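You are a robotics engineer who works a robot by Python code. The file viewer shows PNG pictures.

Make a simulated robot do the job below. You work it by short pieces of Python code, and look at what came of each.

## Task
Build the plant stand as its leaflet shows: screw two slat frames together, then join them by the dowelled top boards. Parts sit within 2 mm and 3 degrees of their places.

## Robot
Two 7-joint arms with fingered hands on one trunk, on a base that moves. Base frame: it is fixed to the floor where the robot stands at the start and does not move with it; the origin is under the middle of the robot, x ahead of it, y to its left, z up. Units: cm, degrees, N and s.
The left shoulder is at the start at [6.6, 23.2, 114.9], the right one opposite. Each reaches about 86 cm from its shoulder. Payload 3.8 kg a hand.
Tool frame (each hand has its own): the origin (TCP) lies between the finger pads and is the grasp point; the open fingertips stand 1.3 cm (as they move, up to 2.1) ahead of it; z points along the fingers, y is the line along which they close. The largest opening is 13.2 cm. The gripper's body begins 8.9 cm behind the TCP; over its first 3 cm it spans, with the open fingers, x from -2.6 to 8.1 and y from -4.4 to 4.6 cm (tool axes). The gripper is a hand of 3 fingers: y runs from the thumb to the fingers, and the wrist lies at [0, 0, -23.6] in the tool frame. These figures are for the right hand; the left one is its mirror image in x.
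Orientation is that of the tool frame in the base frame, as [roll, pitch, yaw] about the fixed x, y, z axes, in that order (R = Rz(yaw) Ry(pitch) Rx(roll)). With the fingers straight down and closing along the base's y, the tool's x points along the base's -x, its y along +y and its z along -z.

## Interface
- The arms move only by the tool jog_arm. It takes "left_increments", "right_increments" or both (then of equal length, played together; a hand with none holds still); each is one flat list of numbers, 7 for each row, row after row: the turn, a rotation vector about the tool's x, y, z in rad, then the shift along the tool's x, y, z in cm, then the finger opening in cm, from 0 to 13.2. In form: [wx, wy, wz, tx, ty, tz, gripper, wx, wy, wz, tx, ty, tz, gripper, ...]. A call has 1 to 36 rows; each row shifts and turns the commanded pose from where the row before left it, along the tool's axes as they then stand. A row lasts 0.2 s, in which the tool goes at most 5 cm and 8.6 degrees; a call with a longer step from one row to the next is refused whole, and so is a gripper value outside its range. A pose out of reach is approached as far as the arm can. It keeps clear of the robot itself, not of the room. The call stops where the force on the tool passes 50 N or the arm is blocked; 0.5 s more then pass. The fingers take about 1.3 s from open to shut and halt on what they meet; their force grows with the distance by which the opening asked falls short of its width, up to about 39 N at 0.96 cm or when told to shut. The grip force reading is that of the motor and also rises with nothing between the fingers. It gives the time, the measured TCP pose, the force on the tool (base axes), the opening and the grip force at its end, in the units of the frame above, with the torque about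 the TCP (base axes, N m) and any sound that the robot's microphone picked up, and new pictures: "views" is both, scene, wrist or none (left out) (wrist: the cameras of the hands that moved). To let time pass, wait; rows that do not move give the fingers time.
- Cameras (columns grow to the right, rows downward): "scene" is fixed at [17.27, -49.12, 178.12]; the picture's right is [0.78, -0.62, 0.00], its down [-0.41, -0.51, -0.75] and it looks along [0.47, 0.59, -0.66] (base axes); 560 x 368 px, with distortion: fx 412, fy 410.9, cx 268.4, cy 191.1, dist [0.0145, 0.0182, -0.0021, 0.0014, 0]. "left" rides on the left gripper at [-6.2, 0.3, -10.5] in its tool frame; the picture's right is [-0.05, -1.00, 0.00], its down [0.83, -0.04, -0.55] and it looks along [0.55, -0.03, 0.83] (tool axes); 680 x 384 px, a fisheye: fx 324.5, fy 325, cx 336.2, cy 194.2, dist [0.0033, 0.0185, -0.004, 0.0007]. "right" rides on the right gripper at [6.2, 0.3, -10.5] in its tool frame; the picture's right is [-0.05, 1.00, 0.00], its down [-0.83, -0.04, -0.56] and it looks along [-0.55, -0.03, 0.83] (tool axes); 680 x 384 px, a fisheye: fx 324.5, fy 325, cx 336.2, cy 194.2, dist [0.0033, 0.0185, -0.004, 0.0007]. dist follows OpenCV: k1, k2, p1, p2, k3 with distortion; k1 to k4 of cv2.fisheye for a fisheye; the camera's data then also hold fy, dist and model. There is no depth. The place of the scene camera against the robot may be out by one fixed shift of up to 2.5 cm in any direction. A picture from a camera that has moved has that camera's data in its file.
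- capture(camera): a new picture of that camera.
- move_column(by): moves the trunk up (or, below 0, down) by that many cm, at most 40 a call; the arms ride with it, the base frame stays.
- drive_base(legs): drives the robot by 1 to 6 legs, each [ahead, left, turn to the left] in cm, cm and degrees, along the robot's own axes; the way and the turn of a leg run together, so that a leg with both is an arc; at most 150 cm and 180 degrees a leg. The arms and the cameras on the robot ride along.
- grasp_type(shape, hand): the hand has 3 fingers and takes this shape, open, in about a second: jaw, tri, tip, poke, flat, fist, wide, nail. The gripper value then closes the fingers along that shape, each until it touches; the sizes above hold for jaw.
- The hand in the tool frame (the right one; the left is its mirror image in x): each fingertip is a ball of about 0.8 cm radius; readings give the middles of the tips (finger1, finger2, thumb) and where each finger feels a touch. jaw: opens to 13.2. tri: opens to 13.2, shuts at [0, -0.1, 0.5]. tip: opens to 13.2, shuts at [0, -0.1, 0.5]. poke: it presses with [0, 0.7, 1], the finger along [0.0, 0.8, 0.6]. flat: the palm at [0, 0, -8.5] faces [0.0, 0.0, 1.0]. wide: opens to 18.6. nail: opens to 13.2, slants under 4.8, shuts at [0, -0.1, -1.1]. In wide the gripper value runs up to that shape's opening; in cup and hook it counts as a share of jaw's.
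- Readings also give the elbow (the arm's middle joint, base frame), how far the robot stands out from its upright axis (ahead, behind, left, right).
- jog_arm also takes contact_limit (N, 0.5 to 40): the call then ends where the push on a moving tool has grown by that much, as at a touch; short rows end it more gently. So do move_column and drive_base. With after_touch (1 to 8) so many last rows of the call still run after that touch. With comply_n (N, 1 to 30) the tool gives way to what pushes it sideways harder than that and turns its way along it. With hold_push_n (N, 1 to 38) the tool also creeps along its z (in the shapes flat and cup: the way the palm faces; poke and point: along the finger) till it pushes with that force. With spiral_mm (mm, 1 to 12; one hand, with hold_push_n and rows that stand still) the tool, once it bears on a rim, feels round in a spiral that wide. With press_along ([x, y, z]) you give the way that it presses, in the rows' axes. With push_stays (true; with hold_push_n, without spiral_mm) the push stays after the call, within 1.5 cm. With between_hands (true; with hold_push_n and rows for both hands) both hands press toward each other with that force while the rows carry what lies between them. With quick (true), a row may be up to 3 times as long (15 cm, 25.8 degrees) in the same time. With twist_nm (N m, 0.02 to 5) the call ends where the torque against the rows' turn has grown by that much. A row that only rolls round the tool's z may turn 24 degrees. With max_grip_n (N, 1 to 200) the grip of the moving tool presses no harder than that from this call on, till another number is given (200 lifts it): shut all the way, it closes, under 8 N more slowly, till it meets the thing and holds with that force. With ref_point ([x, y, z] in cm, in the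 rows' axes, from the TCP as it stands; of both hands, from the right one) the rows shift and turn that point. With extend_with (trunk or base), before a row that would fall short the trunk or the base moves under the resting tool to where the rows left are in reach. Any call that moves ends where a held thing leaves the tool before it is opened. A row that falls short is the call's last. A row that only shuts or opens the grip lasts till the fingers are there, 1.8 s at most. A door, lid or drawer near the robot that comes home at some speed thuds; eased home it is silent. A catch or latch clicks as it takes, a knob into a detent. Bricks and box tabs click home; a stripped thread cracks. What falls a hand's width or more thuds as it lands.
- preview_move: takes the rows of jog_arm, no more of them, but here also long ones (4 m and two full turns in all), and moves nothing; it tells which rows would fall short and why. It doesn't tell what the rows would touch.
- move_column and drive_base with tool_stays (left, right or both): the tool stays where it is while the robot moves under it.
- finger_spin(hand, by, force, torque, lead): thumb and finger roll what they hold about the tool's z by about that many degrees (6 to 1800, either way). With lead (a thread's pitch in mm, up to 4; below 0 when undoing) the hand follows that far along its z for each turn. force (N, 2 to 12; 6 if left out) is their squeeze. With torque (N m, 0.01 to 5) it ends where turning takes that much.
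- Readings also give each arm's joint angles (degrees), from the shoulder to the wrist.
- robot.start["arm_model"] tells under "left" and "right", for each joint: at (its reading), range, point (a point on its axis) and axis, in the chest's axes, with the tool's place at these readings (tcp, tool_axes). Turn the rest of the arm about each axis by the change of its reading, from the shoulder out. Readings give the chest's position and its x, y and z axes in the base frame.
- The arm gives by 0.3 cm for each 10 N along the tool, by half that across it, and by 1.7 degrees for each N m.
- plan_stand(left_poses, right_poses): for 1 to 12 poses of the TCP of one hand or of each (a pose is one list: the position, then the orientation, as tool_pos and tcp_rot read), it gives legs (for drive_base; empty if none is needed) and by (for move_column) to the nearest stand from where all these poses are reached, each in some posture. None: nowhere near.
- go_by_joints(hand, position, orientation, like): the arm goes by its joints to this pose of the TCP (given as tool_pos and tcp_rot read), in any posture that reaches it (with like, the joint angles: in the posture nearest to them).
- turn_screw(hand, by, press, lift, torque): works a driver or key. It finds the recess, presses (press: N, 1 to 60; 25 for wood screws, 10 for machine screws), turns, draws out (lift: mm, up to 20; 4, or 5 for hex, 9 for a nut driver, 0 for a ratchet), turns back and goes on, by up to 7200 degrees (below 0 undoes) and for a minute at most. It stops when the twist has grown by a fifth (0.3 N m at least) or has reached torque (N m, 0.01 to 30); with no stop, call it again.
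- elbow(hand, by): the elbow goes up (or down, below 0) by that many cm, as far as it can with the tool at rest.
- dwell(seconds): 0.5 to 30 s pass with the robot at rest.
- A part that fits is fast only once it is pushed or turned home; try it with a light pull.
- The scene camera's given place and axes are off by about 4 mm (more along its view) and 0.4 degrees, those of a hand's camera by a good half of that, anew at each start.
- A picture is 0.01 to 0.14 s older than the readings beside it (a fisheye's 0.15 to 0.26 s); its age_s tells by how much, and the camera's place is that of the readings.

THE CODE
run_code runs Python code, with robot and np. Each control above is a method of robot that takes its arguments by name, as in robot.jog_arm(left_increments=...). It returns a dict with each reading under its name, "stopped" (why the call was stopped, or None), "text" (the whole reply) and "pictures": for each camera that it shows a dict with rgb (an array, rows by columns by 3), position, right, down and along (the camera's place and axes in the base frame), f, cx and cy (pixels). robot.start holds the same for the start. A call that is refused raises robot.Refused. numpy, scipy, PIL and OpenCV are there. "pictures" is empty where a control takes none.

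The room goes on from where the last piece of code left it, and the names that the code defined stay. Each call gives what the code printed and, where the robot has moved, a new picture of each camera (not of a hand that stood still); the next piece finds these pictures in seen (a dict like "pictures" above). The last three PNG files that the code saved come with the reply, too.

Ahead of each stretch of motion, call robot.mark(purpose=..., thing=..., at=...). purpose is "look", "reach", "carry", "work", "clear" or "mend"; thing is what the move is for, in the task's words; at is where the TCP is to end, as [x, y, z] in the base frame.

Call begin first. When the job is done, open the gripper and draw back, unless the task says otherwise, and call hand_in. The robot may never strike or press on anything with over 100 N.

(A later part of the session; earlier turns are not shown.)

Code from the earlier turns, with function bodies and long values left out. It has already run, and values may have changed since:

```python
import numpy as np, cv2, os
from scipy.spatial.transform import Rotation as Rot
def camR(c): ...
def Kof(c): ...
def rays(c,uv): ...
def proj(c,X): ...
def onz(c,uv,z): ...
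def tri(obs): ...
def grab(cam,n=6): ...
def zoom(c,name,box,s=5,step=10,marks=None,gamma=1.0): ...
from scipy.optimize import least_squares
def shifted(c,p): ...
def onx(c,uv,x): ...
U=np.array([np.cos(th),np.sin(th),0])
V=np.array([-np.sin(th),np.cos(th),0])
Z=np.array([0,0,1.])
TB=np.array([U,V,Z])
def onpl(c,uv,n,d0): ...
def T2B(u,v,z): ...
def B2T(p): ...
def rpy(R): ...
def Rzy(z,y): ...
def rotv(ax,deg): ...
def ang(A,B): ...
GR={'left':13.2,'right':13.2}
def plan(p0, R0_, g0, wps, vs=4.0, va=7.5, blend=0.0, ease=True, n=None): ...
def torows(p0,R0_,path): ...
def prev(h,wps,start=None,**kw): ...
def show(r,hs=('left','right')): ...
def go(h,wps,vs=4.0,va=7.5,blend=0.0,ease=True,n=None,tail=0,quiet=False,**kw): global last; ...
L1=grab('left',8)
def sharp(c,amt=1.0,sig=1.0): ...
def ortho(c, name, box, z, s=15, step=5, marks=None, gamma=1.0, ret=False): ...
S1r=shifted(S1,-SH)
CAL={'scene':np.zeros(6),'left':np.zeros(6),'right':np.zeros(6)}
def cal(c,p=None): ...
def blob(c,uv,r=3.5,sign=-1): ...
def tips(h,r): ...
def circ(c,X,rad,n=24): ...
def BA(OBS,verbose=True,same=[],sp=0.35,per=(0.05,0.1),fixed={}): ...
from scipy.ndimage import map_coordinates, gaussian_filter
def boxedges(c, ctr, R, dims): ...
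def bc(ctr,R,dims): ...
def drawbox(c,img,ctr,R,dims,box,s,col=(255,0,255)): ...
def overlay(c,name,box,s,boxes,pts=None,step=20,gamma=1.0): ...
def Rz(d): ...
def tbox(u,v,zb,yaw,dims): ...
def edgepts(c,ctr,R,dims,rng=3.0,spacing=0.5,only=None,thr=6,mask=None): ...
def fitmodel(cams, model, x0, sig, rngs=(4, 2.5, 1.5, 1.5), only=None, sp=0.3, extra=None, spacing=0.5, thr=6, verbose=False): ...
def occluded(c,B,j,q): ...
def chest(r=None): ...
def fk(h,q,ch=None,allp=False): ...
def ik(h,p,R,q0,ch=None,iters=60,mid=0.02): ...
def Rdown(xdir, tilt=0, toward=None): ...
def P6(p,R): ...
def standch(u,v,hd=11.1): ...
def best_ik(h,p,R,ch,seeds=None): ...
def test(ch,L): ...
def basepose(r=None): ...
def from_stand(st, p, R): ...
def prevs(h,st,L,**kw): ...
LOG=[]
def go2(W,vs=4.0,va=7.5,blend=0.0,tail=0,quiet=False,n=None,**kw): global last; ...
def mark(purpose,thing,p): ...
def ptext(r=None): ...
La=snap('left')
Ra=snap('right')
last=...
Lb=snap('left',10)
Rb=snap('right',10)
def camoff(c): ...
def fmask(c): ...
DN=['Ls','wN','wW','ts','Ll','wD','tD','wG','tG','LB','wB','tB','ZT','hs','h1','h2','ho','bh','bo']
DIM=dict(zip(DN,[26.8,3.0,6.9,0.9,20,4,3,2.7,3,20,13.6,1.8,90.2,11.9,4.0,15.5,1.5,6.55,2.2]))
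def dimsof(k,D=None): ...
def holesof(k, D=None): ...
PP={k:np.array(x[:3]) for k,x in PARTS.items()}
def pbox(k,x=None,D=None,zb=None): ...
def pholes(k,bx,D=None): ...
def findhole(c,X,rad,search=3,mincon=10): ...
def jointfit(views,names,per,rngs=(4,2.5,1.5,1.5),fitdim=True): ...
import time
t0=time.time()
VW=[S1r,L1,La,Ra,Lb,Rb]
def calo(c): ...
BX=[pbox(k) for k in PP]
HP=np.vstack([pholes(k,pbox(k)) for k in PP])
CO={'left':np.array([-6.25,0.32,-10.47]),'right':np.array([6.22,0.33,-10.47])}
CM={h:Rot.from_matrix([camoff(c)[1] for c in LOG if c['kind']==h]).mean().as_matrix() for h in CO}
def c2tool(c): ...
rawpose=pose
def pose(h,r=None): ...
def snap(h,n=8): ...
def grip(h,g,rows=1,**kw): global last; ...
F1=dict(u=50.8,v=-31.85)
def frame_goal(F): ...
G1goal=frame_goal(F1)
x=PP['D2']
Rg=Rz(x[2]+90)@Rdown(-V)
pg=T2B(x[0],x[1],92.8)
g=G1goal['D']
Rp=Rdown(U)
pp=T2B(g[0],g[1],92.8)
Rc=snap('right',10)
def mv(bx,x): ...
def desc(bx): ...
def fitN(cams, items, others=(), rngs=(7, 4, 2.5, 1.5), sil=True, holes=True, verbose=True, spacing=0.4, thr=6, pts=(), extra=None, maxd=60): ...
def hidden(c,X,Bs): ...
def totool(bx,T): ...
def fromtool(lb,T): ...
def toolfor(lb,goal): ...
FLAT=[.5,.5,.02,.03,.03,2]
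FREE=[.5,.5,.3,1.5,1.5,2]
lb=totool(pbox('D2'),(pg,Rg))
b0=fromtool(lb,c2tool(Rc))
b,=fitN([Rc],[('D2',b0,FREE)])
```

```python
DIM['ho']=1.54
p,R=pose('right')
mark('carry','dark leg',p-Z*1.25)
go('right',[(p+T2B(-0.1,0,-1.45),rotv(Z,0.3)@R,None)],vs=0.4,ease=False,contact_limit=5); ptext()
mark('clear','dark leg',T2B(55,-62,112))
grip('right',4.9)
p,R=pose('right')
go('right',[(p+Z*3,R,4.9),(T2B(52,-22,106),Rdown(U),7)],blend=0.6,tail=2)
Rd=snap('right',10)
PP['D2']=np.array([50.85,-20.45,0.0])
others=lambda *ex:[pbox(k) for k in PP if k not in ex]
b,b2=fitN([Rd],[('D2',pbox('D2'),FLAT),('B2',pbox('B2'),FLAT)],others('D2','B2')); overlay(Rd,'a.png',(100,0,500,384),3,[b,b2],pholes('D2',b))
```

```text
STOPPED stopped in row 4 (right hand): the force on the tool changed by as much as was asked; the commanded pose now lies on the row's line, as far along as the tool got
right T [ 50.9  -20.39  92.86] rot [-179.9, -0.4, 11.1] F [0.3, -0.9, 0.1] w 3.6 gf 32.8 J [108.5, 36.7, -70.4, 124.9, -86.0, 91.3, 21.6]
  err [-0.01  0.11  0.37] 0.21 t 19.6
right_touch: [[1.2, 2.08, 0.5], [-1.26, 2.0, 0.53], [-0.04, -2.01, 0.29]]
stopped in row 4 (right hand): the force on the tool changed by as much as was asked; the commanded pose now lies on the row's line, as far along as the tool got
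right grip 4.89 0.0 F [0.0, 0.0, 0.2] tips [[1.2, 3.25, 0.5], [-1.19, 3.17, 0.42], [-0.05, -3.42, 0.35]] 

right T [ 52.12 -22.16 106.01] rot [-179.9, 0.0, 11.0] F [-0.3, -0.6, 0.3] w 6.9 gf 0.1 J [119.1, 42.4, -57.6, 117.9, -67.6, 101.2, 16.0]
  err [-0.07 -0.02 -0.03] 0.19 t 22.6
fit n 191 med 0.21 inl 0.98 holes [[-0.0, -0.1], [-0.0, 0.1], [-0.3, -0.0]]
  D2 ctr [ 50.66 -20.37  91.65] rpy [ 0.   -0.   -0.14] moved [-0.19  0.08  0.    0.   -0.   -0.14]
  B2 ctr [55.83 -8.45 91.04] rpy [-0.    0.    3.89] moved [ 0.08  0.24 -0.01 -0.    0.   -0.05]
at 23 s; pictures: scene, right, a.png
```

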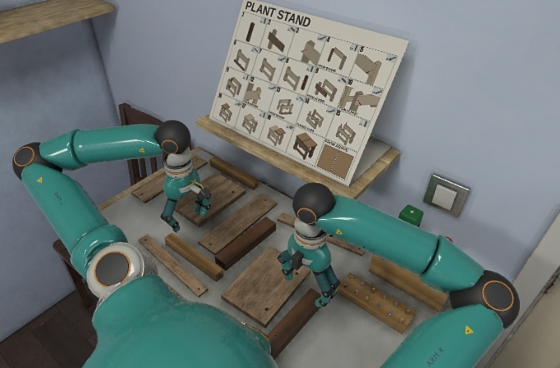

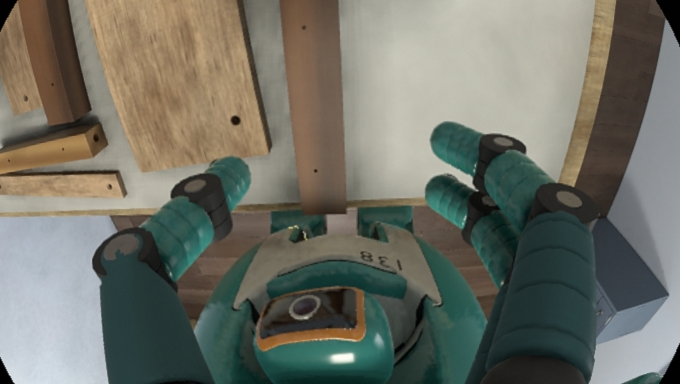

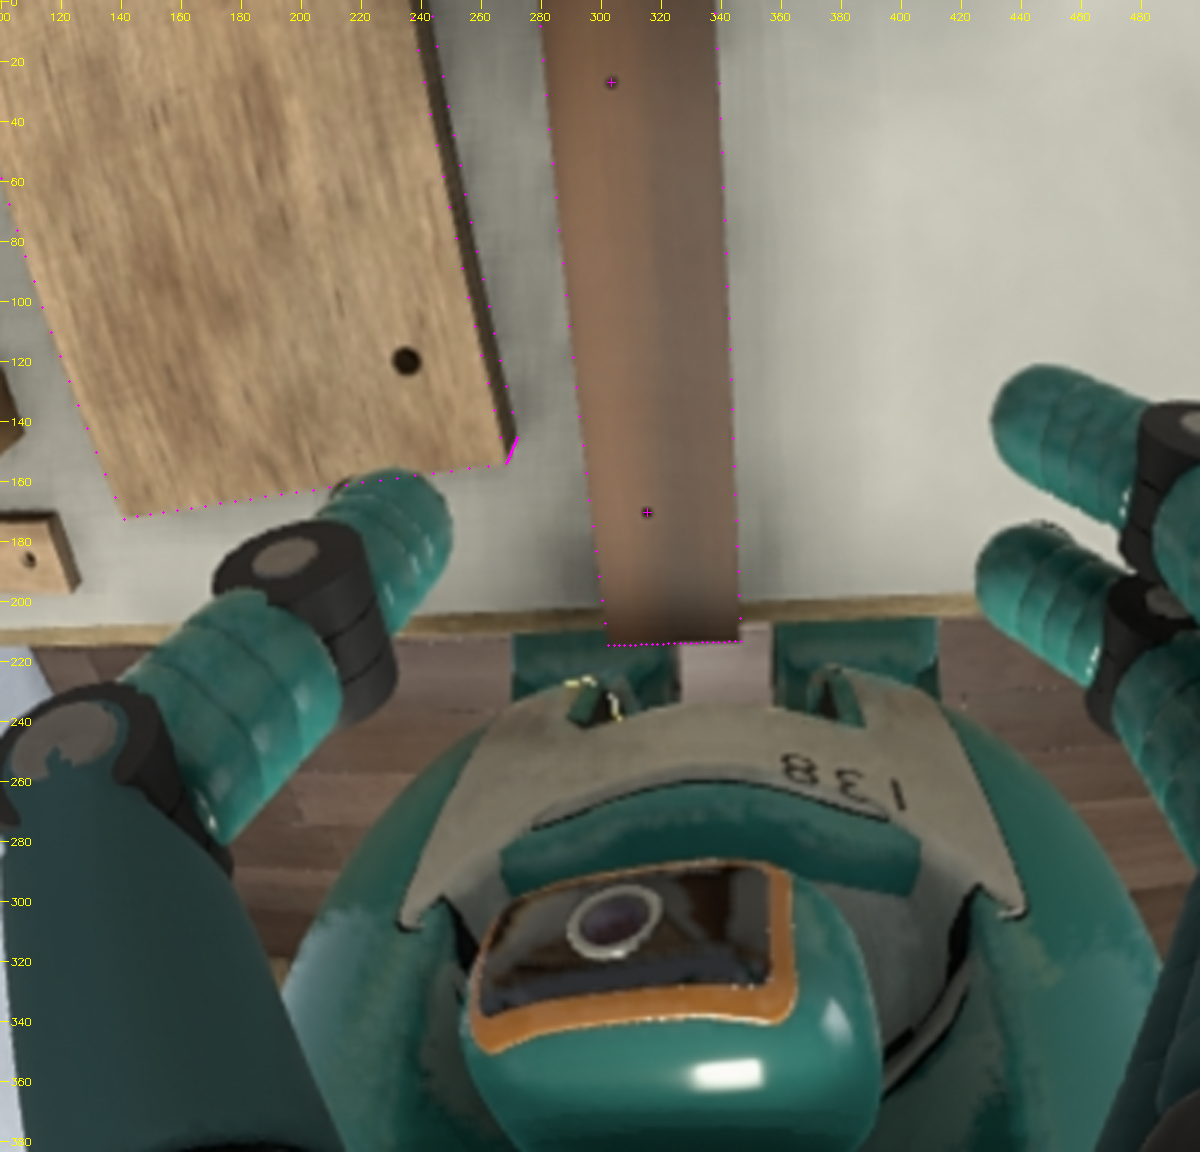

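```python
OLD={k:v.copy() for k,v in PP.items()}; OLD['D2']=np.array([59.8,-35.22,-83.24])
PP['D2']=np.array([50.66,-20.37,-0.14])
x=PP['G1']; RgL=Rz(x[2]+90)@Rdown(V); pgL=T2B(x[0],x[1],92.8)
pR=T2B(62,-62,112); RR=Rdown(-V)
print(prev('right',[(pR,RR,None)],vs=4))
mark('reach','light leg',pgL)
go2({'left':[(pgL+Z*4,RgL,4.4),(pgL,RgL,4.4)],'right':[(pR,RR,7)]},vs=4.2,va=8)
grip('left',1.5)
g=G1goal['G']; pm=T2B(g[0],-31,103)
W=[(pgL+Z*5,RgL,None),(pm,Rdown(-U),None)]
print(prev('left',W+[(T2B(g[0],g[1],94),Rdown(-U),None)],vs=4))
```

```text
every row is in reach
right fingertips at the last pose, as now bent (base frame): [[69.0, -51.1, 111.3], [68.5, -48.7, 111.4], [77.3, -48.3, 111.5]]
left T [49.17 12.02 92.84] rot [-179.9, 0.2, 101.7] F [-0.5, 0.6, -0.2] w 4.39 gf 0.1 J [153.4, 116.7, -133.9, 144.0, -84.4, 81.9, -126.7]
  err [0.15 0.01 0.08] 0.39 t 25.8
right T [ 62.16 -62.13 111.9 ] rot [179.8, 0.4, -78.8] F [0.3, 0.1, 0.1] w 6.91 gf 0.1 J [107.8, 98.9, -58.1, 98.1, -69.2, 112.3, 30.6]
  err [ 0.09 -0.24 -0.26] 0.45 t 25.8
left grip 2.43 37.8 F [-0.4, -0.6, -0.5] tips [[-1.18, 1.87, 0.54], [1.17, 1.92, 0.47], [0.02, -1.72, 0.29]] 
left_touch: [[-1.17, 1.37, 0.5], [1.08, 1.38, 0.51], [-0.01, -1.31, 0.27]]
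left hand would fall short: row 4, 5, 6, 7, 8, 9, 10, 11, 12, 13, 14, 15, 16, 17, 18, 19 (row 4: joint 1, 4 at its end (1 is at the shoulder); short by 3.6 cm and 7.0 degrees; another posture of the arm reaches the last pose; with extend_with the robot looks for a place from which the rows are in reach)
left fingertips at the last pose, as now bent (base frame): [[59.1, -31.2, 93.3], [56.8, -31.6, 93.3], [58.7, -35.0, 93.5]]
at 27 s; pictures: scene, right, left
```

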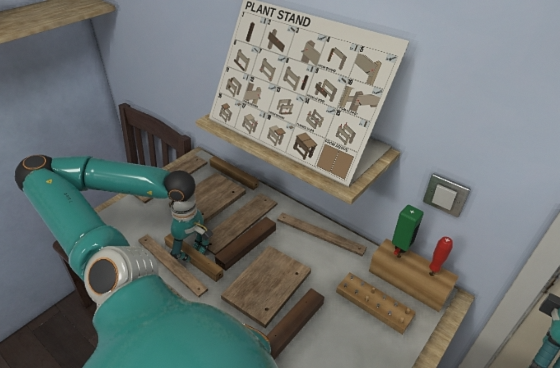

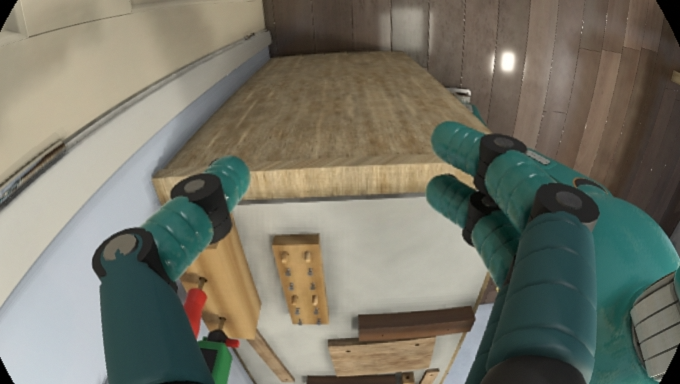

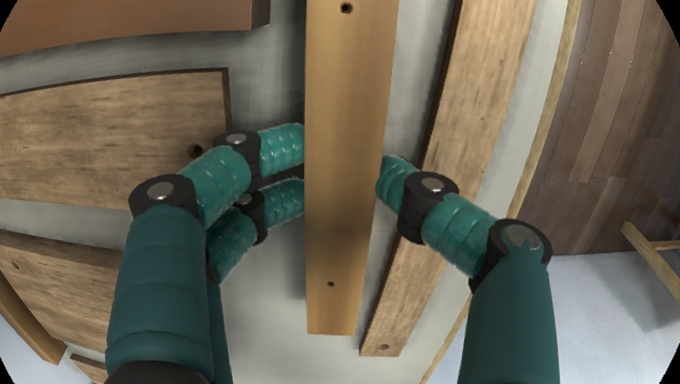

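```python
Le=snap('left',10); Re=snap('right',10)
pm=T2B(52,-31,103)
W=[(pgL+Z*4+U*1,RgL,None),(T2B(58,7,98),Rz(20)@RgL,None),(T2B(59,-10,100),Rz(55)@RgL,None),(pm,Rdown(-U),None)]
t=prev('left',W+[(T2B(g[0],g[1],94),Rdown(-U),None)],vs=4,blend=0.8); print(t)
if t.startswith('every'):
    mark('carry','light leg',T2B(g[0],g[1],92.8))
    go('left',W,blend=0.8,tail=2); print(last['left_elbow'])
    Lf=snap('left',10); zoom(Lf,'a.png',(0,0,680,384),2,20)
```

```text
every row is in reach
left fingertips at the last pose, as now bent (base frame): [[59.1, -31.2, 93.3], [56.8, -31.6, 93.3], [58.7, -35.0, 93.4]]
left T [ 51.94 -31.14 102.93] rot [180.0, 0.2, -168.6] F [0.1, -0.1, -1.7] w 2.42 gf 36.3 J [155.0, 28.6, -100.3, 103.1, -46.6, 65.5, 0.4]
  err [-0.16 -0.2  -0.11] 0.29 t 30.9
[49.48, 6.27, 136.86]
at 31 s; pictures: scene, left, a.png
```

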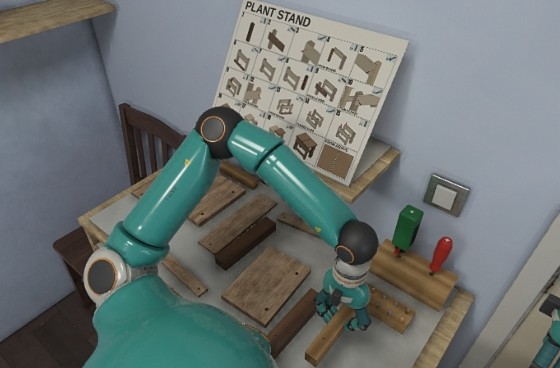

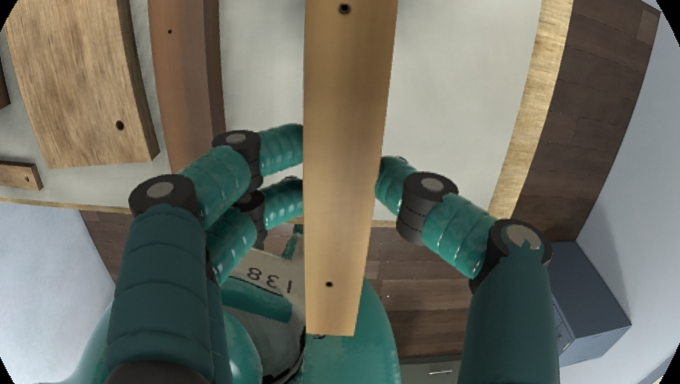

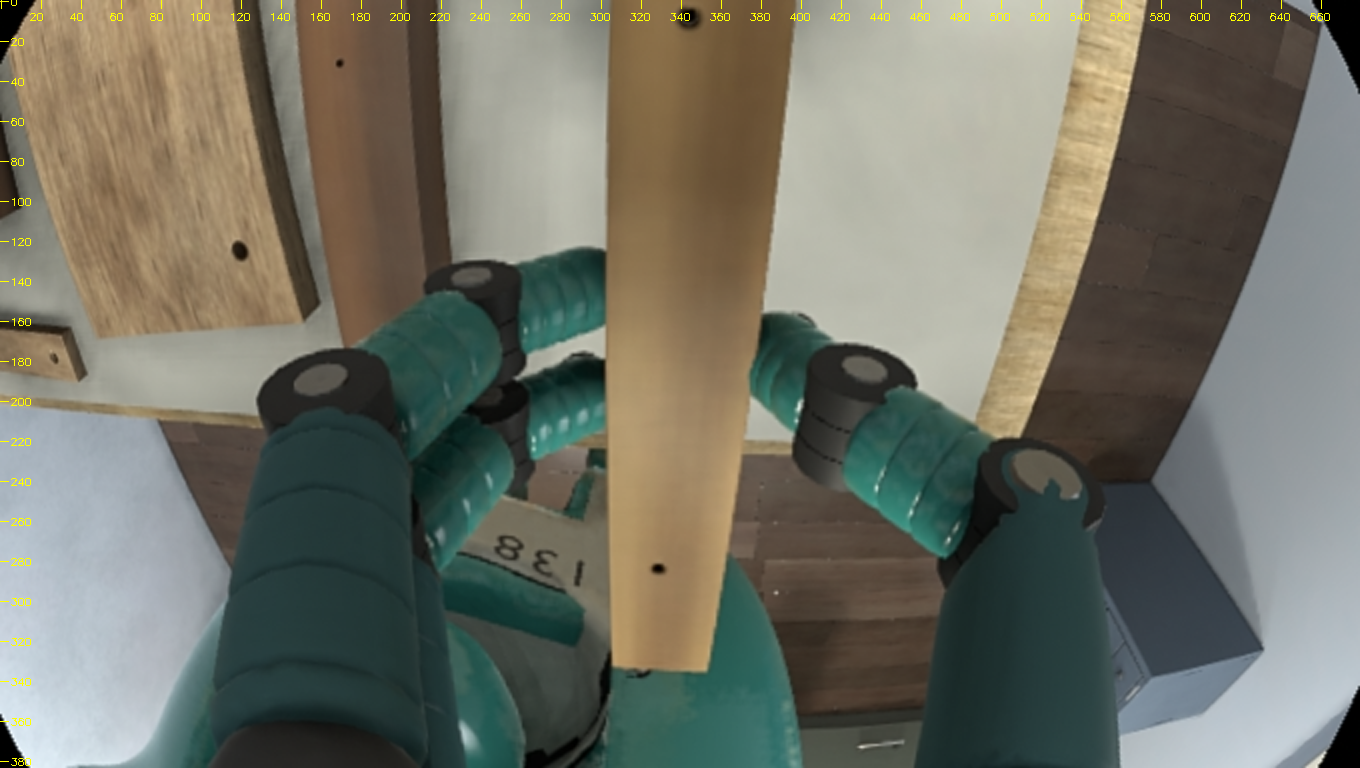

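```python
INST={k:dict(k=k,x=OLD[k].copy(),lev=0) for k in OLD}
INST['D2n']=dict(k='D2',x=PP['D2'].copy(),lev=0); INST['B2n']=dict(k='B2',x=np.array([55.83,-8.45,3.89]),lev=0); INST['G1e']=dict(k='G1',x=OLD['G1'].copy(),lev=0)
def raw(c): return c.get('raw',c)
for c in (S1r,L1,La,Ra,Lb,Rb): raw(c)['inst']=list(OLD)
new=[k for k in OLD if k not in('D2','B2')]+['D2n','B2n']
raw(Rd)['inst']=new
for c in(Re,Le): raw(c)['inst']=[k for k in new if k!='G1']+['G1e']
raw(Lf)['inst']=[k for k in new if k!='G1']
raw(Lf)['occ']=[fromtool(totool(pbox('G1'),(pgL,RgL)),c2tool(Lf))]
raw(Rc)['inst']=['B2']; raw(Rc)['occ']=[b0]
def ibox(i,x=None,D=None):
    D=D or DIM; I=INST[i]; return pbox(I['k'],I['x'] if x is None else x,D,D['ZT']+I['lev']*D['tD'])
def jointfit(views,per=(0.04,0.04),rngs=(4,2.5,1.5),dsig=0.1,maxd=42):
    views=[raw(c) for c in views]; names=sorted({i for c in views for i in c['inst']}); nv=len(views); o=18+6*nv; nd=len(DN)
    x=np.r_[CAL['scene'],CAL['left'],CAL['right'],np.concatenate([c.get('off',np.zeros(6)) for c in views]),np.concatenate([INST[k]['x'] for k in names]),[DIM[k] for k in DN]]
    d0=x[-nd:].copy(); xi=x[o:-nd].copy()
    def un(x):
        cp={'scene':x[:6],'left':x[6:12],'right':x[12:18]}; D=dict(zip(DN,x[-nd:]))
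        return [cal(c,cp[c['kind']]+x[18+6*i:24+6*i]) for i,c in enumerate(views)],[ibox(k,x[o+3*i:o+3*i+3],D) for i,k in enumerate(names)],D
    for c in views: fmask(c); c['sm']=gaussian_filter(c['rgb'].astype(float),(0.5,0.5,0))
    for rng in rngs:
        cs,B,D=un(x); E=[]; Hh=[]
        for i,c in enumerate(cs):
            ee=[]; idx=[names.index(k) for k in c['inst']]; AB=[B[j] for j in idx]+list(c.get('occ',[]))
            for jj,j in enumerate(idx):
                bx=B[j]; k=INST[names[j]]['k']
                if c['kind']!='scene' and np.linalg.norm(bx[0]-c['position'])>(60 if c['raw'] is L1 else maxd): continue
                e=edgepts(c,*bx,rng=rng,spacing=0.8,mask=lambda p:c['fm'][int(p[1]),int(p[0])],only=lambda a,b,s:s)
                ee+=[(j,)+q for q in e if not occluded(c,AB,jj,q)]
                for m,X in enumerate(pholes(k,bx,D)):
                    dv=c['position']-X
                    if dv[2]/np.linalg.norm(dv)<0.55 or k[0] in 'NW' or hidden(c,X,AB[:jj]+AB[jj+1:]): continue
                    uv=findhole(c,X,0.33 if k[0]=='B' else 0.14,rng+1)
                    if uv is not None: Hh.append((i,j,m,uv))
            E.append([np.array([q[k] for q in ee]) for k in range(6)] if ee else None)
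        def f(x,rw=False):
            cs,B,D=un(x); C=np.array([bc(*b) for b in B]); r=[]
            for c,e in zip(cs,E):
                if e is None: r.append(np.zeros(1)); continue
                j,a,b,t,p,q=e; X=C[j,a]+t[:,None]*(C[j,b]-C[j,a]); r.append(((proj(c,X)-p)*q).sum(1))
            rh=np.array([proj(cs[i],pholes(INST[names[j]]['k'],B[j],D)[m])[0]-uv for i,j,m,uv in Hh])
            if rw: return r,rh
            e=np.r_[np.concatenate(r)/0.35,rh.ravel()/0.25]; w=np.r_[np.full(len(e)-rh.size,0.4),np.ones(rh.size)]
            pr=[x[:3]/1.5,x[3:6]/0.3,x[6:18]/.17,(x[-nd:]-d0)/dsig,(x[o:-nd]-xi)/2]
            for i,c in enumerate(views):
                s=(1e-3,1e-3) if c['kind']=='scene' else ((.5,1.) if (c is L1 or c.get('loose')) else per)
                pr+=[x[18+6*i:21+6*i]/s[0],x[21+6*i:24+6*i]/s[1]]
            return np.concatenate([w*np.sign(e)*np.sqrt(2*np.log1p(e**2/2))]+pr)
        s=least_squares(f,x,max_nfev=8); x=s.x
    r,rh=f(x,True); print('cost',round(s.cost,1),'edge med',[round(np.median(abs(a)),2) for a in r],'holes',len(rh),np.median(abs(rh)).round(2))
    CAL.update(scene=x[:6],left=x[6:12],right=x[12:18])
    for i,c in enumerate(views): c['off']=x[18+6*i:24+6*i]
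    for i,k in enumerate(names): INST[k]['x']=x[o+3*i:o+3*i+3]
    DIM.update(zip(DN,x[-nd:]))
    print(CAL); print(x[18:o].reshape(-1,6)); print({k:round(v,2) for k,v in DIM.items()}); print({k:INST[k]['x'] for k in names})
raw(Le)['loose']=True
VW=[S1r,L1,La,Ra,Lb,Rb,Rc,Rd,Re,Le,Lf]
t0=time.time(); jointfit(VW,rngs=(5,3,2,1.5)); print(time.time()-t0)
```

```text
cost 152.1 edge med [0.15, 0.26, 0.27, 0.11, 0.36, 0.22, 0.22, 0.23, 0.0, 0.22, 0.15] holes 31 0.12
{'scene': array([-0.85, -0.69,  1.37, -0.09, -0.18,  0.07]), 'left': array([-0.09,  0.09,  0.07, -0.07, -0.01,  0.11]), 'right': array([ 0.11,  0.1 , -0.02,  0.2 , -0.15, -0.05])}
[[-0.   -0.    0.   -0.   -0.    0.  ]
 [-0.01  0.04  0.22 -1.   -0.39  0.46]
 [-0.02  0.01 -0.   -0.   -0.01 -0.01]
 [-0.04  0.   -0.    0.   -0.02 -0.01]
 [ 0.05  0.02  0.01 -0.01  0.01  0.  ]
 [ 0.01 -0.03 -0.    0.01  0.    0.  ]
 [ 0.    0.03  0.02 -0.01  0.01 -0.  ]
 [ 0.03  0.01 -0.02  0.   -0.    0.  ]
 [-0.    0.   -0.    0.    0.    0.  ]
 [ 0.23 -0.14  0.16  0.03 -0.16 -0.22]
 [-0.03 -0.03 -0.01  0.01 -0.    0.01]]
{'Ls': 26.68, 'wN': 3.05, 'wW': 6.9, 'ts': 0.92, 'Ll': 20.06, 'wD': 3.99, 'tD': 2.98, 'wG': 2.7, 'tG': 2.96, 'LB': 19.96, 'wB': 13.54, 'tB': 1.8, 'ZT': 90.13, 'hs': 11.86, 'h1': 3.99, 'h2': 15.51, 'ho': 1.53, 'bh': 6.49, 'bo': 2.13}
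{'B1': array([68.36, 26.55, -0.67]), 'B2': array([55.69, -8.59,  3.82]), 'B2n': array([55.68, -8.54,  3.95]), 'D1': array([ 62.2 ,   4.48, 178.03]), 'D2': array([ 59.73, -35.1 , -83.34]), 'D2n': array([ 50.5 , -20.49,  -0.28]), 'G1': array([ 49.26,  12.1 , -89.25]), 'G1e': array([ 49.11,  12.11, -89.29]), 'G2': array([ 82.38,  29.08, -90.1 ]), 'N1': array([44.19, 15.41, 86.3 ]), 'N2': array([79.01, -8.51, 99.43]), 'W1': array([67.51, 12.21, -0.07]), 'W2': array([67.78, 44.02,  0.17])}
29.689265251159668
at 31 s; pictures: none, as the robot has not moved
```

```python
for k in PP: PP[k]=INST[{'D2':'D2n','B2':'B2n'}.get(k,k)]['x'].copy()
def rel(x,du,dv,dyaw=0):
    a=np.radians(x[2]); return np.array([x[0]+du*np.cos(a)-dv*np.sin(a),x[1]+du*np.sin(a)+dv*np.cos(a),x[2]+dyaw])
def Ggoal(xD): return rel(xD,0,(DIM['wD']/2-DIM['ho'])-2*DIM['hs']+(DIM['wG']/2-DIM['ho']))
Lf=cal(Lf); Le=cal(Le)
lb=totool(ibox('G1e'),c2tool(Le))
b,=fitN([Lf],[('G1',fromtool(lb,c2tool(Lf)),[.5,.5,.15,1.5,1,2])]); lbG=totool(b,c2tool(Lf)); print(lb[0],lbG[0])
b2,=fitN([Lf],[('D2',pbox('D2'),FLAT)],[b,pbox('B2')])
gG=Ggoal(PP['D2']); print(gG)
def flatgoal(lb,goal,dz=0):
    # tool pose that puts the held box on goal; the tool keeps upright (the part settles flat by itself)
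    p,R=toolfor(lb,goal); x=R[:,0].copy(); x[2]=0; R2=Rdown(x)
    return goal[0]+Z*dz-R2@lb[0],R2
pt,Rt=flatgoal(lbG,pbox('G1',gG),0.8); print(B2T(pt),rpy(Rt))
go('left',[(pt+Z*2.5,Rt,None),(pt,Rt,None)],vs=3.5,blend=0.4,tail=2)
Lg=snap('left',10); Rg_=snap('right',10)
b,=fitN([Lg],[('G1',fromtool(lbG,c2tool(Lg)),[.3,.3,.1,1,1,1])])
b3,b4=fitN([Rg_],[('G1',b,[.3,.3,.02,.1,.1,1]),('D2',pbox('D2'),FLAT)],[pbox('B2')])
overlay(Rg_,'a.png',(300,190,500,384),6,[b3,b4]); overlay(Lg,'b.png',(0,0,500,384),3,[b,pbox('D2')],pholes('G1',b))
```

```text
fit n 55 med 0.16 inl 1.0 holes [[0.1, 0.1], [0.3, -0.1]]
  G1 ctr [ 51.77 -31.26 101.89] rpy [-0.15 -0.07  0.28] moved [-0.06  0.24  0.24 -0.37 -0.09 -0.2 ]
[ 0.03 -0.29  1.24] [ 0.08 -0.06  1.  ]
fit n 56 med 0.14 inl 1.0 holes [[-0.2, 0.0]]
  D2 ctr [ 50.46 -20.52  91.62] rpy [ 0.   -0.   -0.23] moved [-0.03 -0.03  0.    0.   -0.    0.06]
[ 50.38 -43.93  -0.28]
[ 50.46 -43.87  93.41] [ 180.      0.   -169.25]
left T [ 50.55 -43.66  93.33] rot [179.7, 0.0, -169.1] F [-0.5, -0.1, -1.2] w 2.42 gf 36.7 J [148.3, 1.7, -101.8, 78.7, -48.4, 62.7, 1.5]
  err [0.11 0.25 0.04] 0.28 t 32.7
fit n 75 med 0.2 inl 0.97 holes [[-0.6, -0.0], [0.2, -0.1]]
  G1 ctr [ 50.53 -43.67  92.47] rpy [-0.14  0.3  -0.24] moved [ 0.04 -0.    0.02 -0.17  0.2  -0.02]
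fit n 134 med 0.24 inl 0.84 holes [[0.1, -0.0]]
  G1 ctr [ 50.23 -43.49  92.47] rpy [-0.14  0.3  -0.4 ] moved [-0.3   0.18 -0.    0.    0.01 -0.15]
  D2 ctr [ 50.32 -19.61  91.63] rpy [-0.    0.   -3.81] moved [-0.18  0.87  0.    0.    0.   -3.53]
at 33 s; pictures: scene, left, a.png, b.png
```

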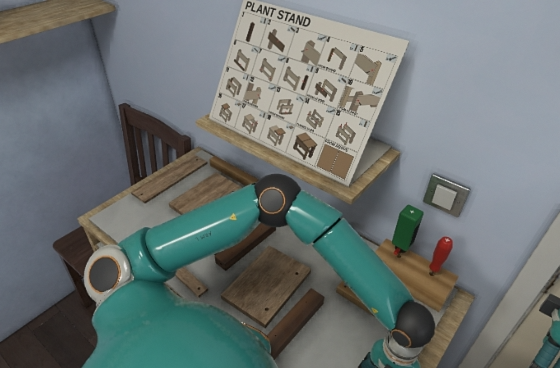

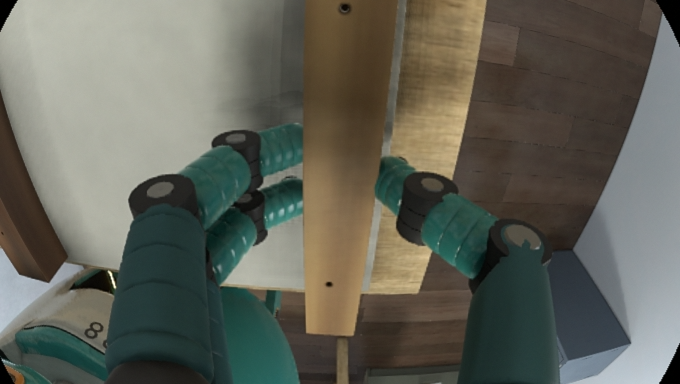

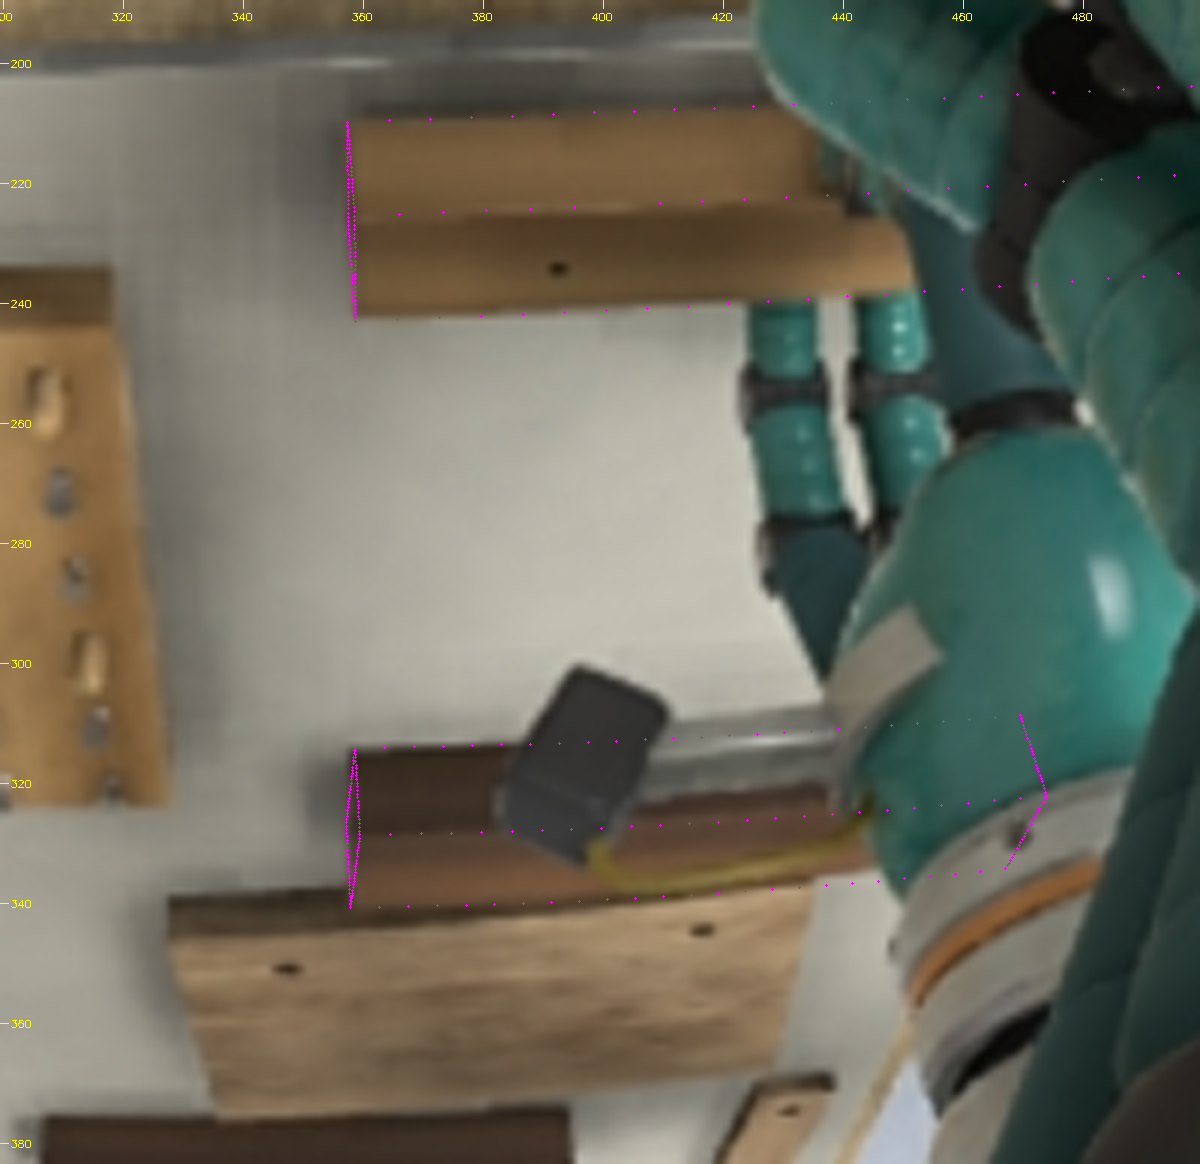

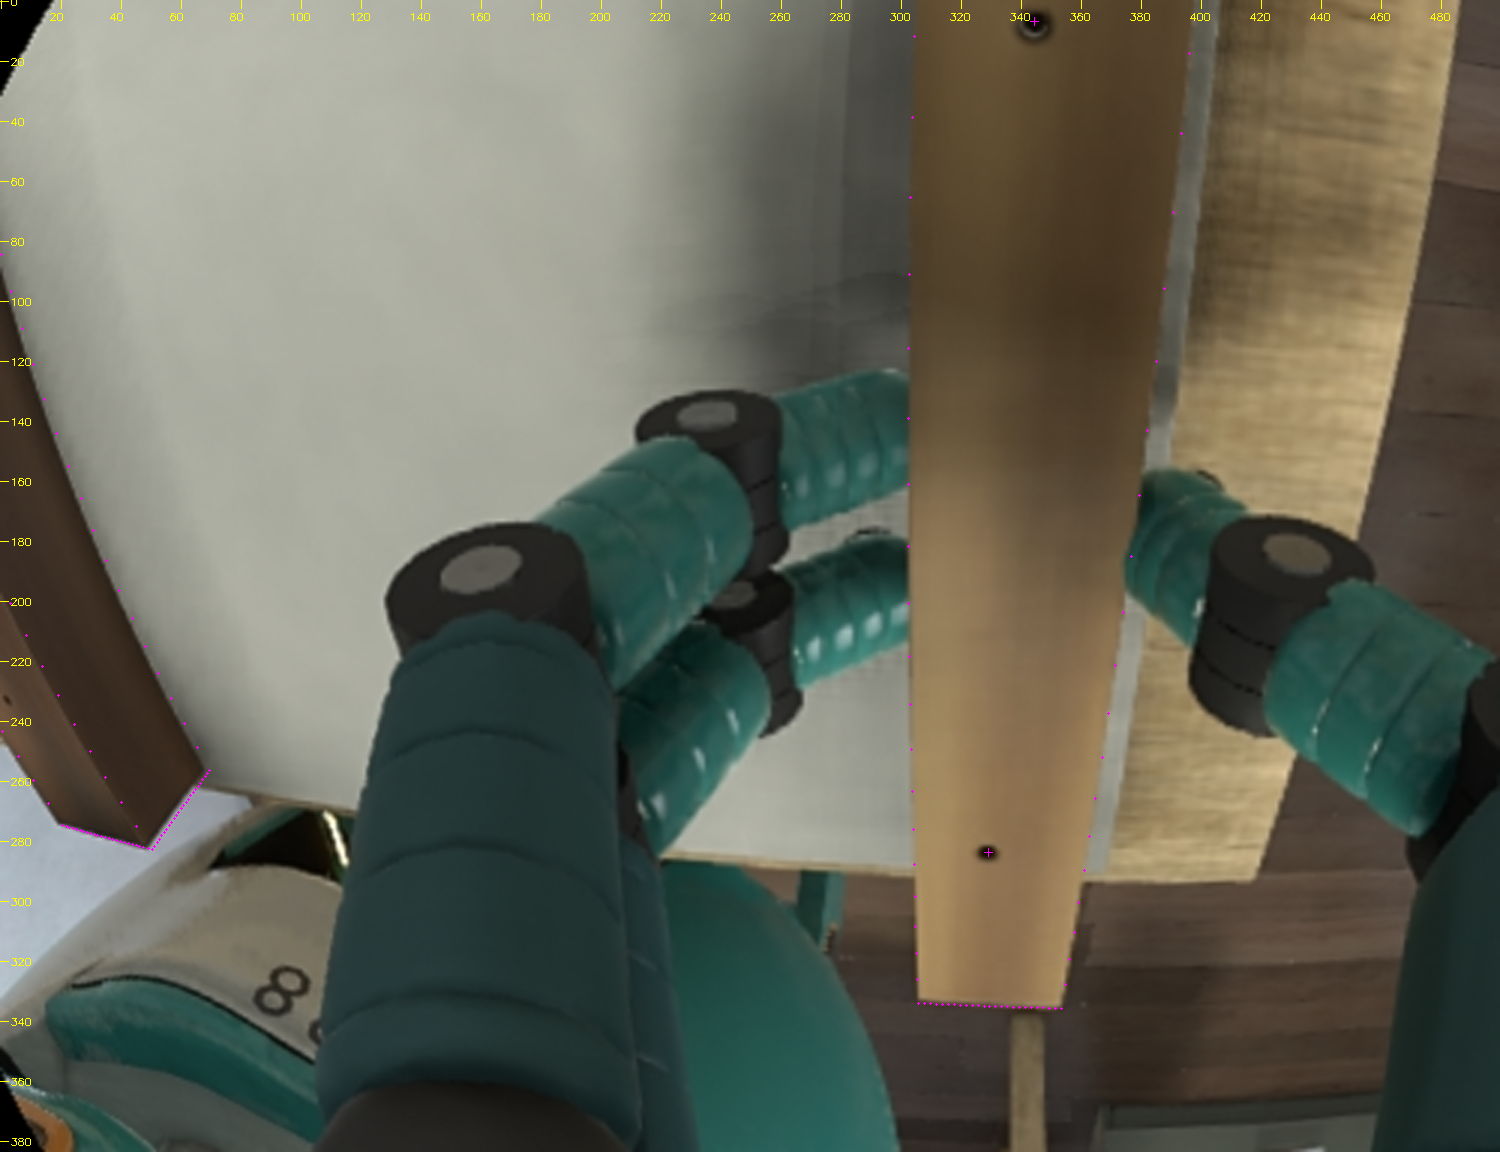

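```python
def ibox(i,x=None,D=None):
    D=D or DIM; I=INST[i]; x=I['x'] if x is None else x
    if len(x)==6: return (T2B(*x[:3]),TB.T@Rot.from_euler('xyz',x[3:],degrees=True).as_matrix(),dimsof(I['k'],D))
    return pbox(I['k'],x,D,D['ZT']+I['lev']*D['tD'])
def x6(bx): return np.r_[B2T(bx[0]),Rot.from_matrix(TB@bx[1]).as_euler('xyz',degrees=True)]
def jointfit(views,per=(0.04,0.04),rngs=(4,2.5,1.5),dsig=0.1,maxd=50,fpar=False):
    views=[raw(c) for c in views]; names=sorted({i for c in views for i in c['inst']}); nv=len(views); o=18+6*nv; nd=len(DN)
    st=o+np.r_[0,np.cumsum([len(INST[k]['x']) for k in names])]
    x=np.r_[CAL['scene'],CAL['left'],CAL['right'],np.concatenate([c.get('off',np.zeros(6)) for c in views]),np.concatenate([INST[k]['x'] for k in names]),[DIM[k] for k in DN]]
    d0=x[-nd:].copy(); xi=x[o:-nd].copy()
    def un(x):
        cp={'scene':x[:6],'left':x[6:12],'right':x[12:18]}; D=dict(zip(DN,x[-nd:]))
        return [cal(c,cp[c['kind']]+x[18+6*i:24+6*i]) for i,c in enumerate(views)],[ibox(k,x[st[i]:st[i+1]],D) for i,k in enumerate(names)],D
    for c in views: fmask(c); c['sm']=gaussian_filter(c['rgb'].astype(float),(0.5,0.5,0))
    for rng in rngs:
        cs,B,D=un(x); E=[]; Hh=[]
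        for i,c in enumerate(cs):
            ee=[]; idx=[names.index(k) for k in c['inst']]; AB=[B[j] for j in idx]+list(c.get('occ',[]))
            for jj,j in enumerate(idx):
                bx=B[j]; k=INST[names[j]]['k']
                if c['kind']!='scene' and np.linalg.norm(bx[0]-c['position'])>(60 if c['raw'] is L1 else maxd): continue
                e=edgepts(c,*bx,rng=rng,spacing=0.8,mask=lambda p:c['fm'][int(p[1]),int(p[0])],only=lambda a,b,s:s)
                ee+=[(j,)+q for q in e if not occluded(c,AB,jj,q)]
                for m,X in enumerate(pholes(k,bx,D)):
                    dv=c['position']-X
                    if dv@bx[1][:,2]/np.linalg.norm(dv)<0.55 or k[0] in 'NW' or hidden(c,X,AB[:jj]+AB[jj+1:]): continue
                    uv=findhole(c,X,0.33 if k[0]=='B' else 0.14,rng+1)
                    if uv is not None: Hh.append((i,j,m,uv))
            E.append([np.array([q[k] for q in ee]) for k in range(6)] if ee else None)
        def f(x,rw=False):
            cs,B,D=un(x); C=np.array([bc(*b) for b in B]); r=[]
            for c,e in zip(cs,E):
                if e is None: r.append(np.zeros(1)); continue
                j,a,b,t,p,q=e; X=C[j,a]+t[:,None]*(C[j,b]-C[j,a]); r.append(((proj(c,X)-p)*q).sum(1))
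            rh=np.array([proj(cs[i],pholes(INST[names[j]]['k'],B[j],D)[m])[0]-uv for i,j,m,uv in Hh])
            if rw: return r,rh
            e=np.r_[np.concatenate(r)/0.35,rh.ravel()/0.25]; w=np.r_[np.full(len(e)-rh.size,0.4),np.ones(rh.size)]
            pr=[x[:3]/1.5,x[3:6]/0.3,x[6:18]/.17,(x[-nd:]-d0)/dsig,(x[o:-nd]-xi)/1.5]
            for i,c in enumerate(views):
                s=(1e-3,1e-3) if c['kind']=='scene' else ((.5,1.) if (c is L1 or c.get('loose')) else per)
                pr+=[x[18+6*i:21+6*i]/s[0],x[21+6*i:24+6*i]/s[1]]
            return np.concatenate([w*np.sign(e)*np.sqrt(2*np.log1p(e**2/2))]+pr)
        s=least_squares(f,x,max_nfev=8); x=s.x
    r,rh=f(x,True); print('cost',round(s.cost,1),'edge med',[round(np.median(abs(a)),2) for a in r],'holes',len(rh),np.median(abs(rh)).round(2))
    CAL.update(scene=x[:6],left=x[6:12],right=x[12:18])
    for i,c in enumerate(views): c['off']=x[18+6*i:24+6*i]
    for i,k in enumerate(names): INST[k]['x']=x[st[i]:st[i+1]]
    DIM.update(zip(DN,x[-nd:]))
    print(CAL); print(x[18:o].reshape(-1,6)); print({k:round(v,2) for k,v in DIM.items()}); print({k:INST[k]['x'] for k in names})
INST['G1g']=dict(k='G1',x=x6(b),lev=0)
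raw(Lg)['inst']=['G1g','D2n']; raw(Rg_)['inst']=['G1g','B2n']; raw(Rg_)['occ']=[pbox('D2')]
print(raw(Re)['position'],raw(Rg_)['position'],ang(camR(raw(Re)),camR(raw(Rg_))))
a_=raw(Re)['rgb'].astype(np.float32).mean(2)[220:340,260:340]; b_=raw(Rg_)['rgb'].astype(np.float32).mean(2)[220:340,260:340]
print(cv2.phaseCorrelate(a_,b_), proj(Re,T2B(68.7,-32,92.2))-proj(Rg_,T2B(68.7,-32,92.2)))
VW+=[Lg,Rg_]
t0=time.time(); jointfit(VW,rngs=(4,2.5,1.5)); print(time.time()-t0)
```

```text
[ 73.62 -55.22 122.28] [ 73.68 -55.23 122.24] 0.11538599385387936
((-0.2597372044045301, 0.20770549369374436), 0.8029057278235754) [[-0.14  0.59]]
cost 201.9 edge med [0.16, 0.27, 0.23, 0.14, 0.28, 0.19, 0.26, 0.23, 0.0, 0.18, 0.16, 0.17, 0.24] holes 38 0.1
{'scene': array([-0.73, -0.82,  1.49, -0.15, -0.25,  0.11]), 'left': array([-0.12,  0.1 ,  0.15, -0.06, -0.08,  0.16]), 'right': array([ 0.14,  0.07,  0.03,  0.2 , -0.33, -0.13])}
[[-0.   -0.    0.   -0.   -0.    0.  ]
 [-0.24  0.01  0.15 -1.   -0.09  0.38]
 [-0.05  0.    0.01 -0.01 -0.02  0.  ]
 [-0.02  0.01  0.    0.01 -0.   -0.02]
 [ 0.08  0.03 -0.02 -0.01  0.01 -0.01]
 [ 0.03 -0.01  0.    0.    0.01 -0.01]
 [-0.    0.02  0.02 -0.01  0.01  0.  ]
 [ 0.04  0.   -0.03 -0.   -0.01  0.02]
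 [ 0.    0.   -0.    0.   -0.    0.  ]
 [ 0.23 -0.15  0.13 -0.05 -0.08 -0.23]
 [-0.05 -0.05 -0.04  0.02 -0.01  0.01]
 [ 0.01  0.03  0.04 -0.    0.02  0.  ]
 [-0.04 -0.01  0.    0.01 -0.03  0.  ]]
{'Ls': 26.66, 'wN': 3.07, 'wW': 6.85, 'ts': 0.91, 'Ll': 20.01, 'wD': 3.98, 'tD': 2.97, 'wG': 2.69, 'tG': 2.94, 'LB': 20.0, 'wB': 13.6, 'tB': 1.75, 'ZT': 90.16, 'hs': 11.86, 'h1': 3.97, 'h2': 15.47, 'ho': 1.53, 'bh': 6.51, 'bo': 2.15}
{'B1': array([68.39, 26.59, -0.64]), 'B2': array([55.73, -8.56,  3.84]), 'B2n': array([55.71, -8.48,  3.9 ]), 'D1': array([ 62.21,   4.52, 177.96]), 'D2': array([ 59.75, -35.08, -83.33]), 'D2n': array([ 50.5 , -20.44,  -0.35]), 'G1': array([ 49.28,  12.15, -89.31]), 'G1e': array([ 49.14,  12.15, -89.31]), 'G1g': array([ 50.44, -43.65,  92.48,  -0.13,  -0.25,  -0.41]), 'G2': array([ 82.3 ,  28.96, -89.96]), 'N1': array([44.25, 15.42, 86.33]), 'N2': array([78.99, -8.48, 99.45]), 'W1': array([67.52, 12.22,  0.  ]), 'W2': array([67.78, 43.99,  0.1 ])}
30.564017057418823
at 33 s; pictures: none, as the robot has not moved
```

```python
PP['D2']=INST['D2n']['x'].copy(); PP['B2']=INST['B2n']['x'].copy()
for k in('B1','D1','G2','N1','N2','W1','W2'): PP[k]=INST[k]['x'].copy()
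Rg_=calo(Rg_); Lg=calo(Lg)
b3,b4=fitN([Rg_],[('G1',ibox('G1g'),[.3,.05,.02,.05,.05,.1]),('D2',pbox('D2'),[.3,.05,.02,.02,.02,.05])],[pbox('B2')],rngs=(2.5,1.5),maxd=80)
gG=Ggoal(PP['D2']); print('goal',gG,'du seen by right cam',B2T(b3[0]-b4[0]))
```

```text
fit n 129 med 0.22 inl 0.88 holes [[0.2, -0.0]]
  G1 ctr [ 50.4  -43.64  92.48] rpy [-0.13 -0.25 -0.42] moved [-0.04  0.01 -0.    0.    0.   -0.01]
  D2 ctr [ 50.56 -20.39  91.66] rpy [ 0.   -0.   -0.35] moved [ 0.05  0.05  0.01  0.   -0.    0.  ]
goal [ 50.36 -43.89  -0.35] du seen by right cam [ -0.15 -23.24   0.82]
at 33 s; pictures: none, as the robot has not moved
```

```python
p,R=c2tool(Lg); d=T2B(-0.04,-0.22,0)
go('left',[(p+d-Z*0.4,R,None),(p+d-Z*1.05,R,None)],vs=0.3,ease=False,contact_limit=5,after_touch=None) if False else None
go('left',[(p+d-Z*0.4,R,None),(p+d-Z*1.05,R,None)],vs=0.3,ease=False,contact_limit=5); 
last=robot.jog_arm(left_increments=[0,0,0,0,0,0,1.5]*2)
Lh=snap('left',10); Rh=snap('right',10)
b,bd=fitN([Lh],[('G1',pbox('G1',gG),[.3,.3,.05,.3,.2,1]),('D2',pbox('D2'),[.2,.2,.02,.02,.02,.05])],[pbox('B2')],rngs=(5,2.5,1.5))
print(B2T(b[0]-bd[0]))
b3,b4=fitN([Rh],[('G1',b,[.3,.2,.02,.05,.05,.1]),('D2',pbox('D2'),[.3,.2,.02,.02,.02,.05])],[pbox('B2')],rngs=(2.5,1.5),maxd=80); print(B2T(b3[0]-b4[0]))
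```

```text
STOPPED stopped in row 4 (left hand): the force on the tool changed by as much as was asked; the commanded pose now lies on the row's line, as far along as the tool got
left T [ 50.61 -43.87  92.66] rot [179.8, 0.0, -169.1] F [-0.2, 0.4, 0.6] w 2.45 gf 37.6 J [147.8, 0.8, -102.0, 77.9, -48.8, 62.4, 1.7]
  err [ 0.07 -0.11  0.43] 0.07 t 34.2
fit n 121 med 0.19 inl 0.97 holes [[0.0, 0.1], [0.2, -0.5]]
  G1 ctr [ 50.5  -43.97  91.81] rpy [-0.06  0.22 -0.21] moved [ 0.14 -0.09  0.18 -0.06  0.22  0.14]
  D2 ctr [ 50.49 -20.26  91.65] rpy [ 0.    0.   -0.35] moved [-0.01  0.18  0.01  0.    0.   -0.  ]
[  0.01 -23.71   0.16]
fit n 134 med 0.27 inl 0.85 holes [[-0.0, 0.2]]
  G1 ctr [ 50.28 -43.85  91.81] rpy [-0.06  0.22 -0.21] moved [-0.22  0.12  0.    0.   -0.    0.  ]
  D2 ctr [ 50.5  -20.2   91.65] rpy [ 0.    0.   -0.36] moved [-0.    0.25  0.    0.    0.   -0.01]
[ -0.22 -23.66   0.16]
at 35 s; pictures: scene, left
```

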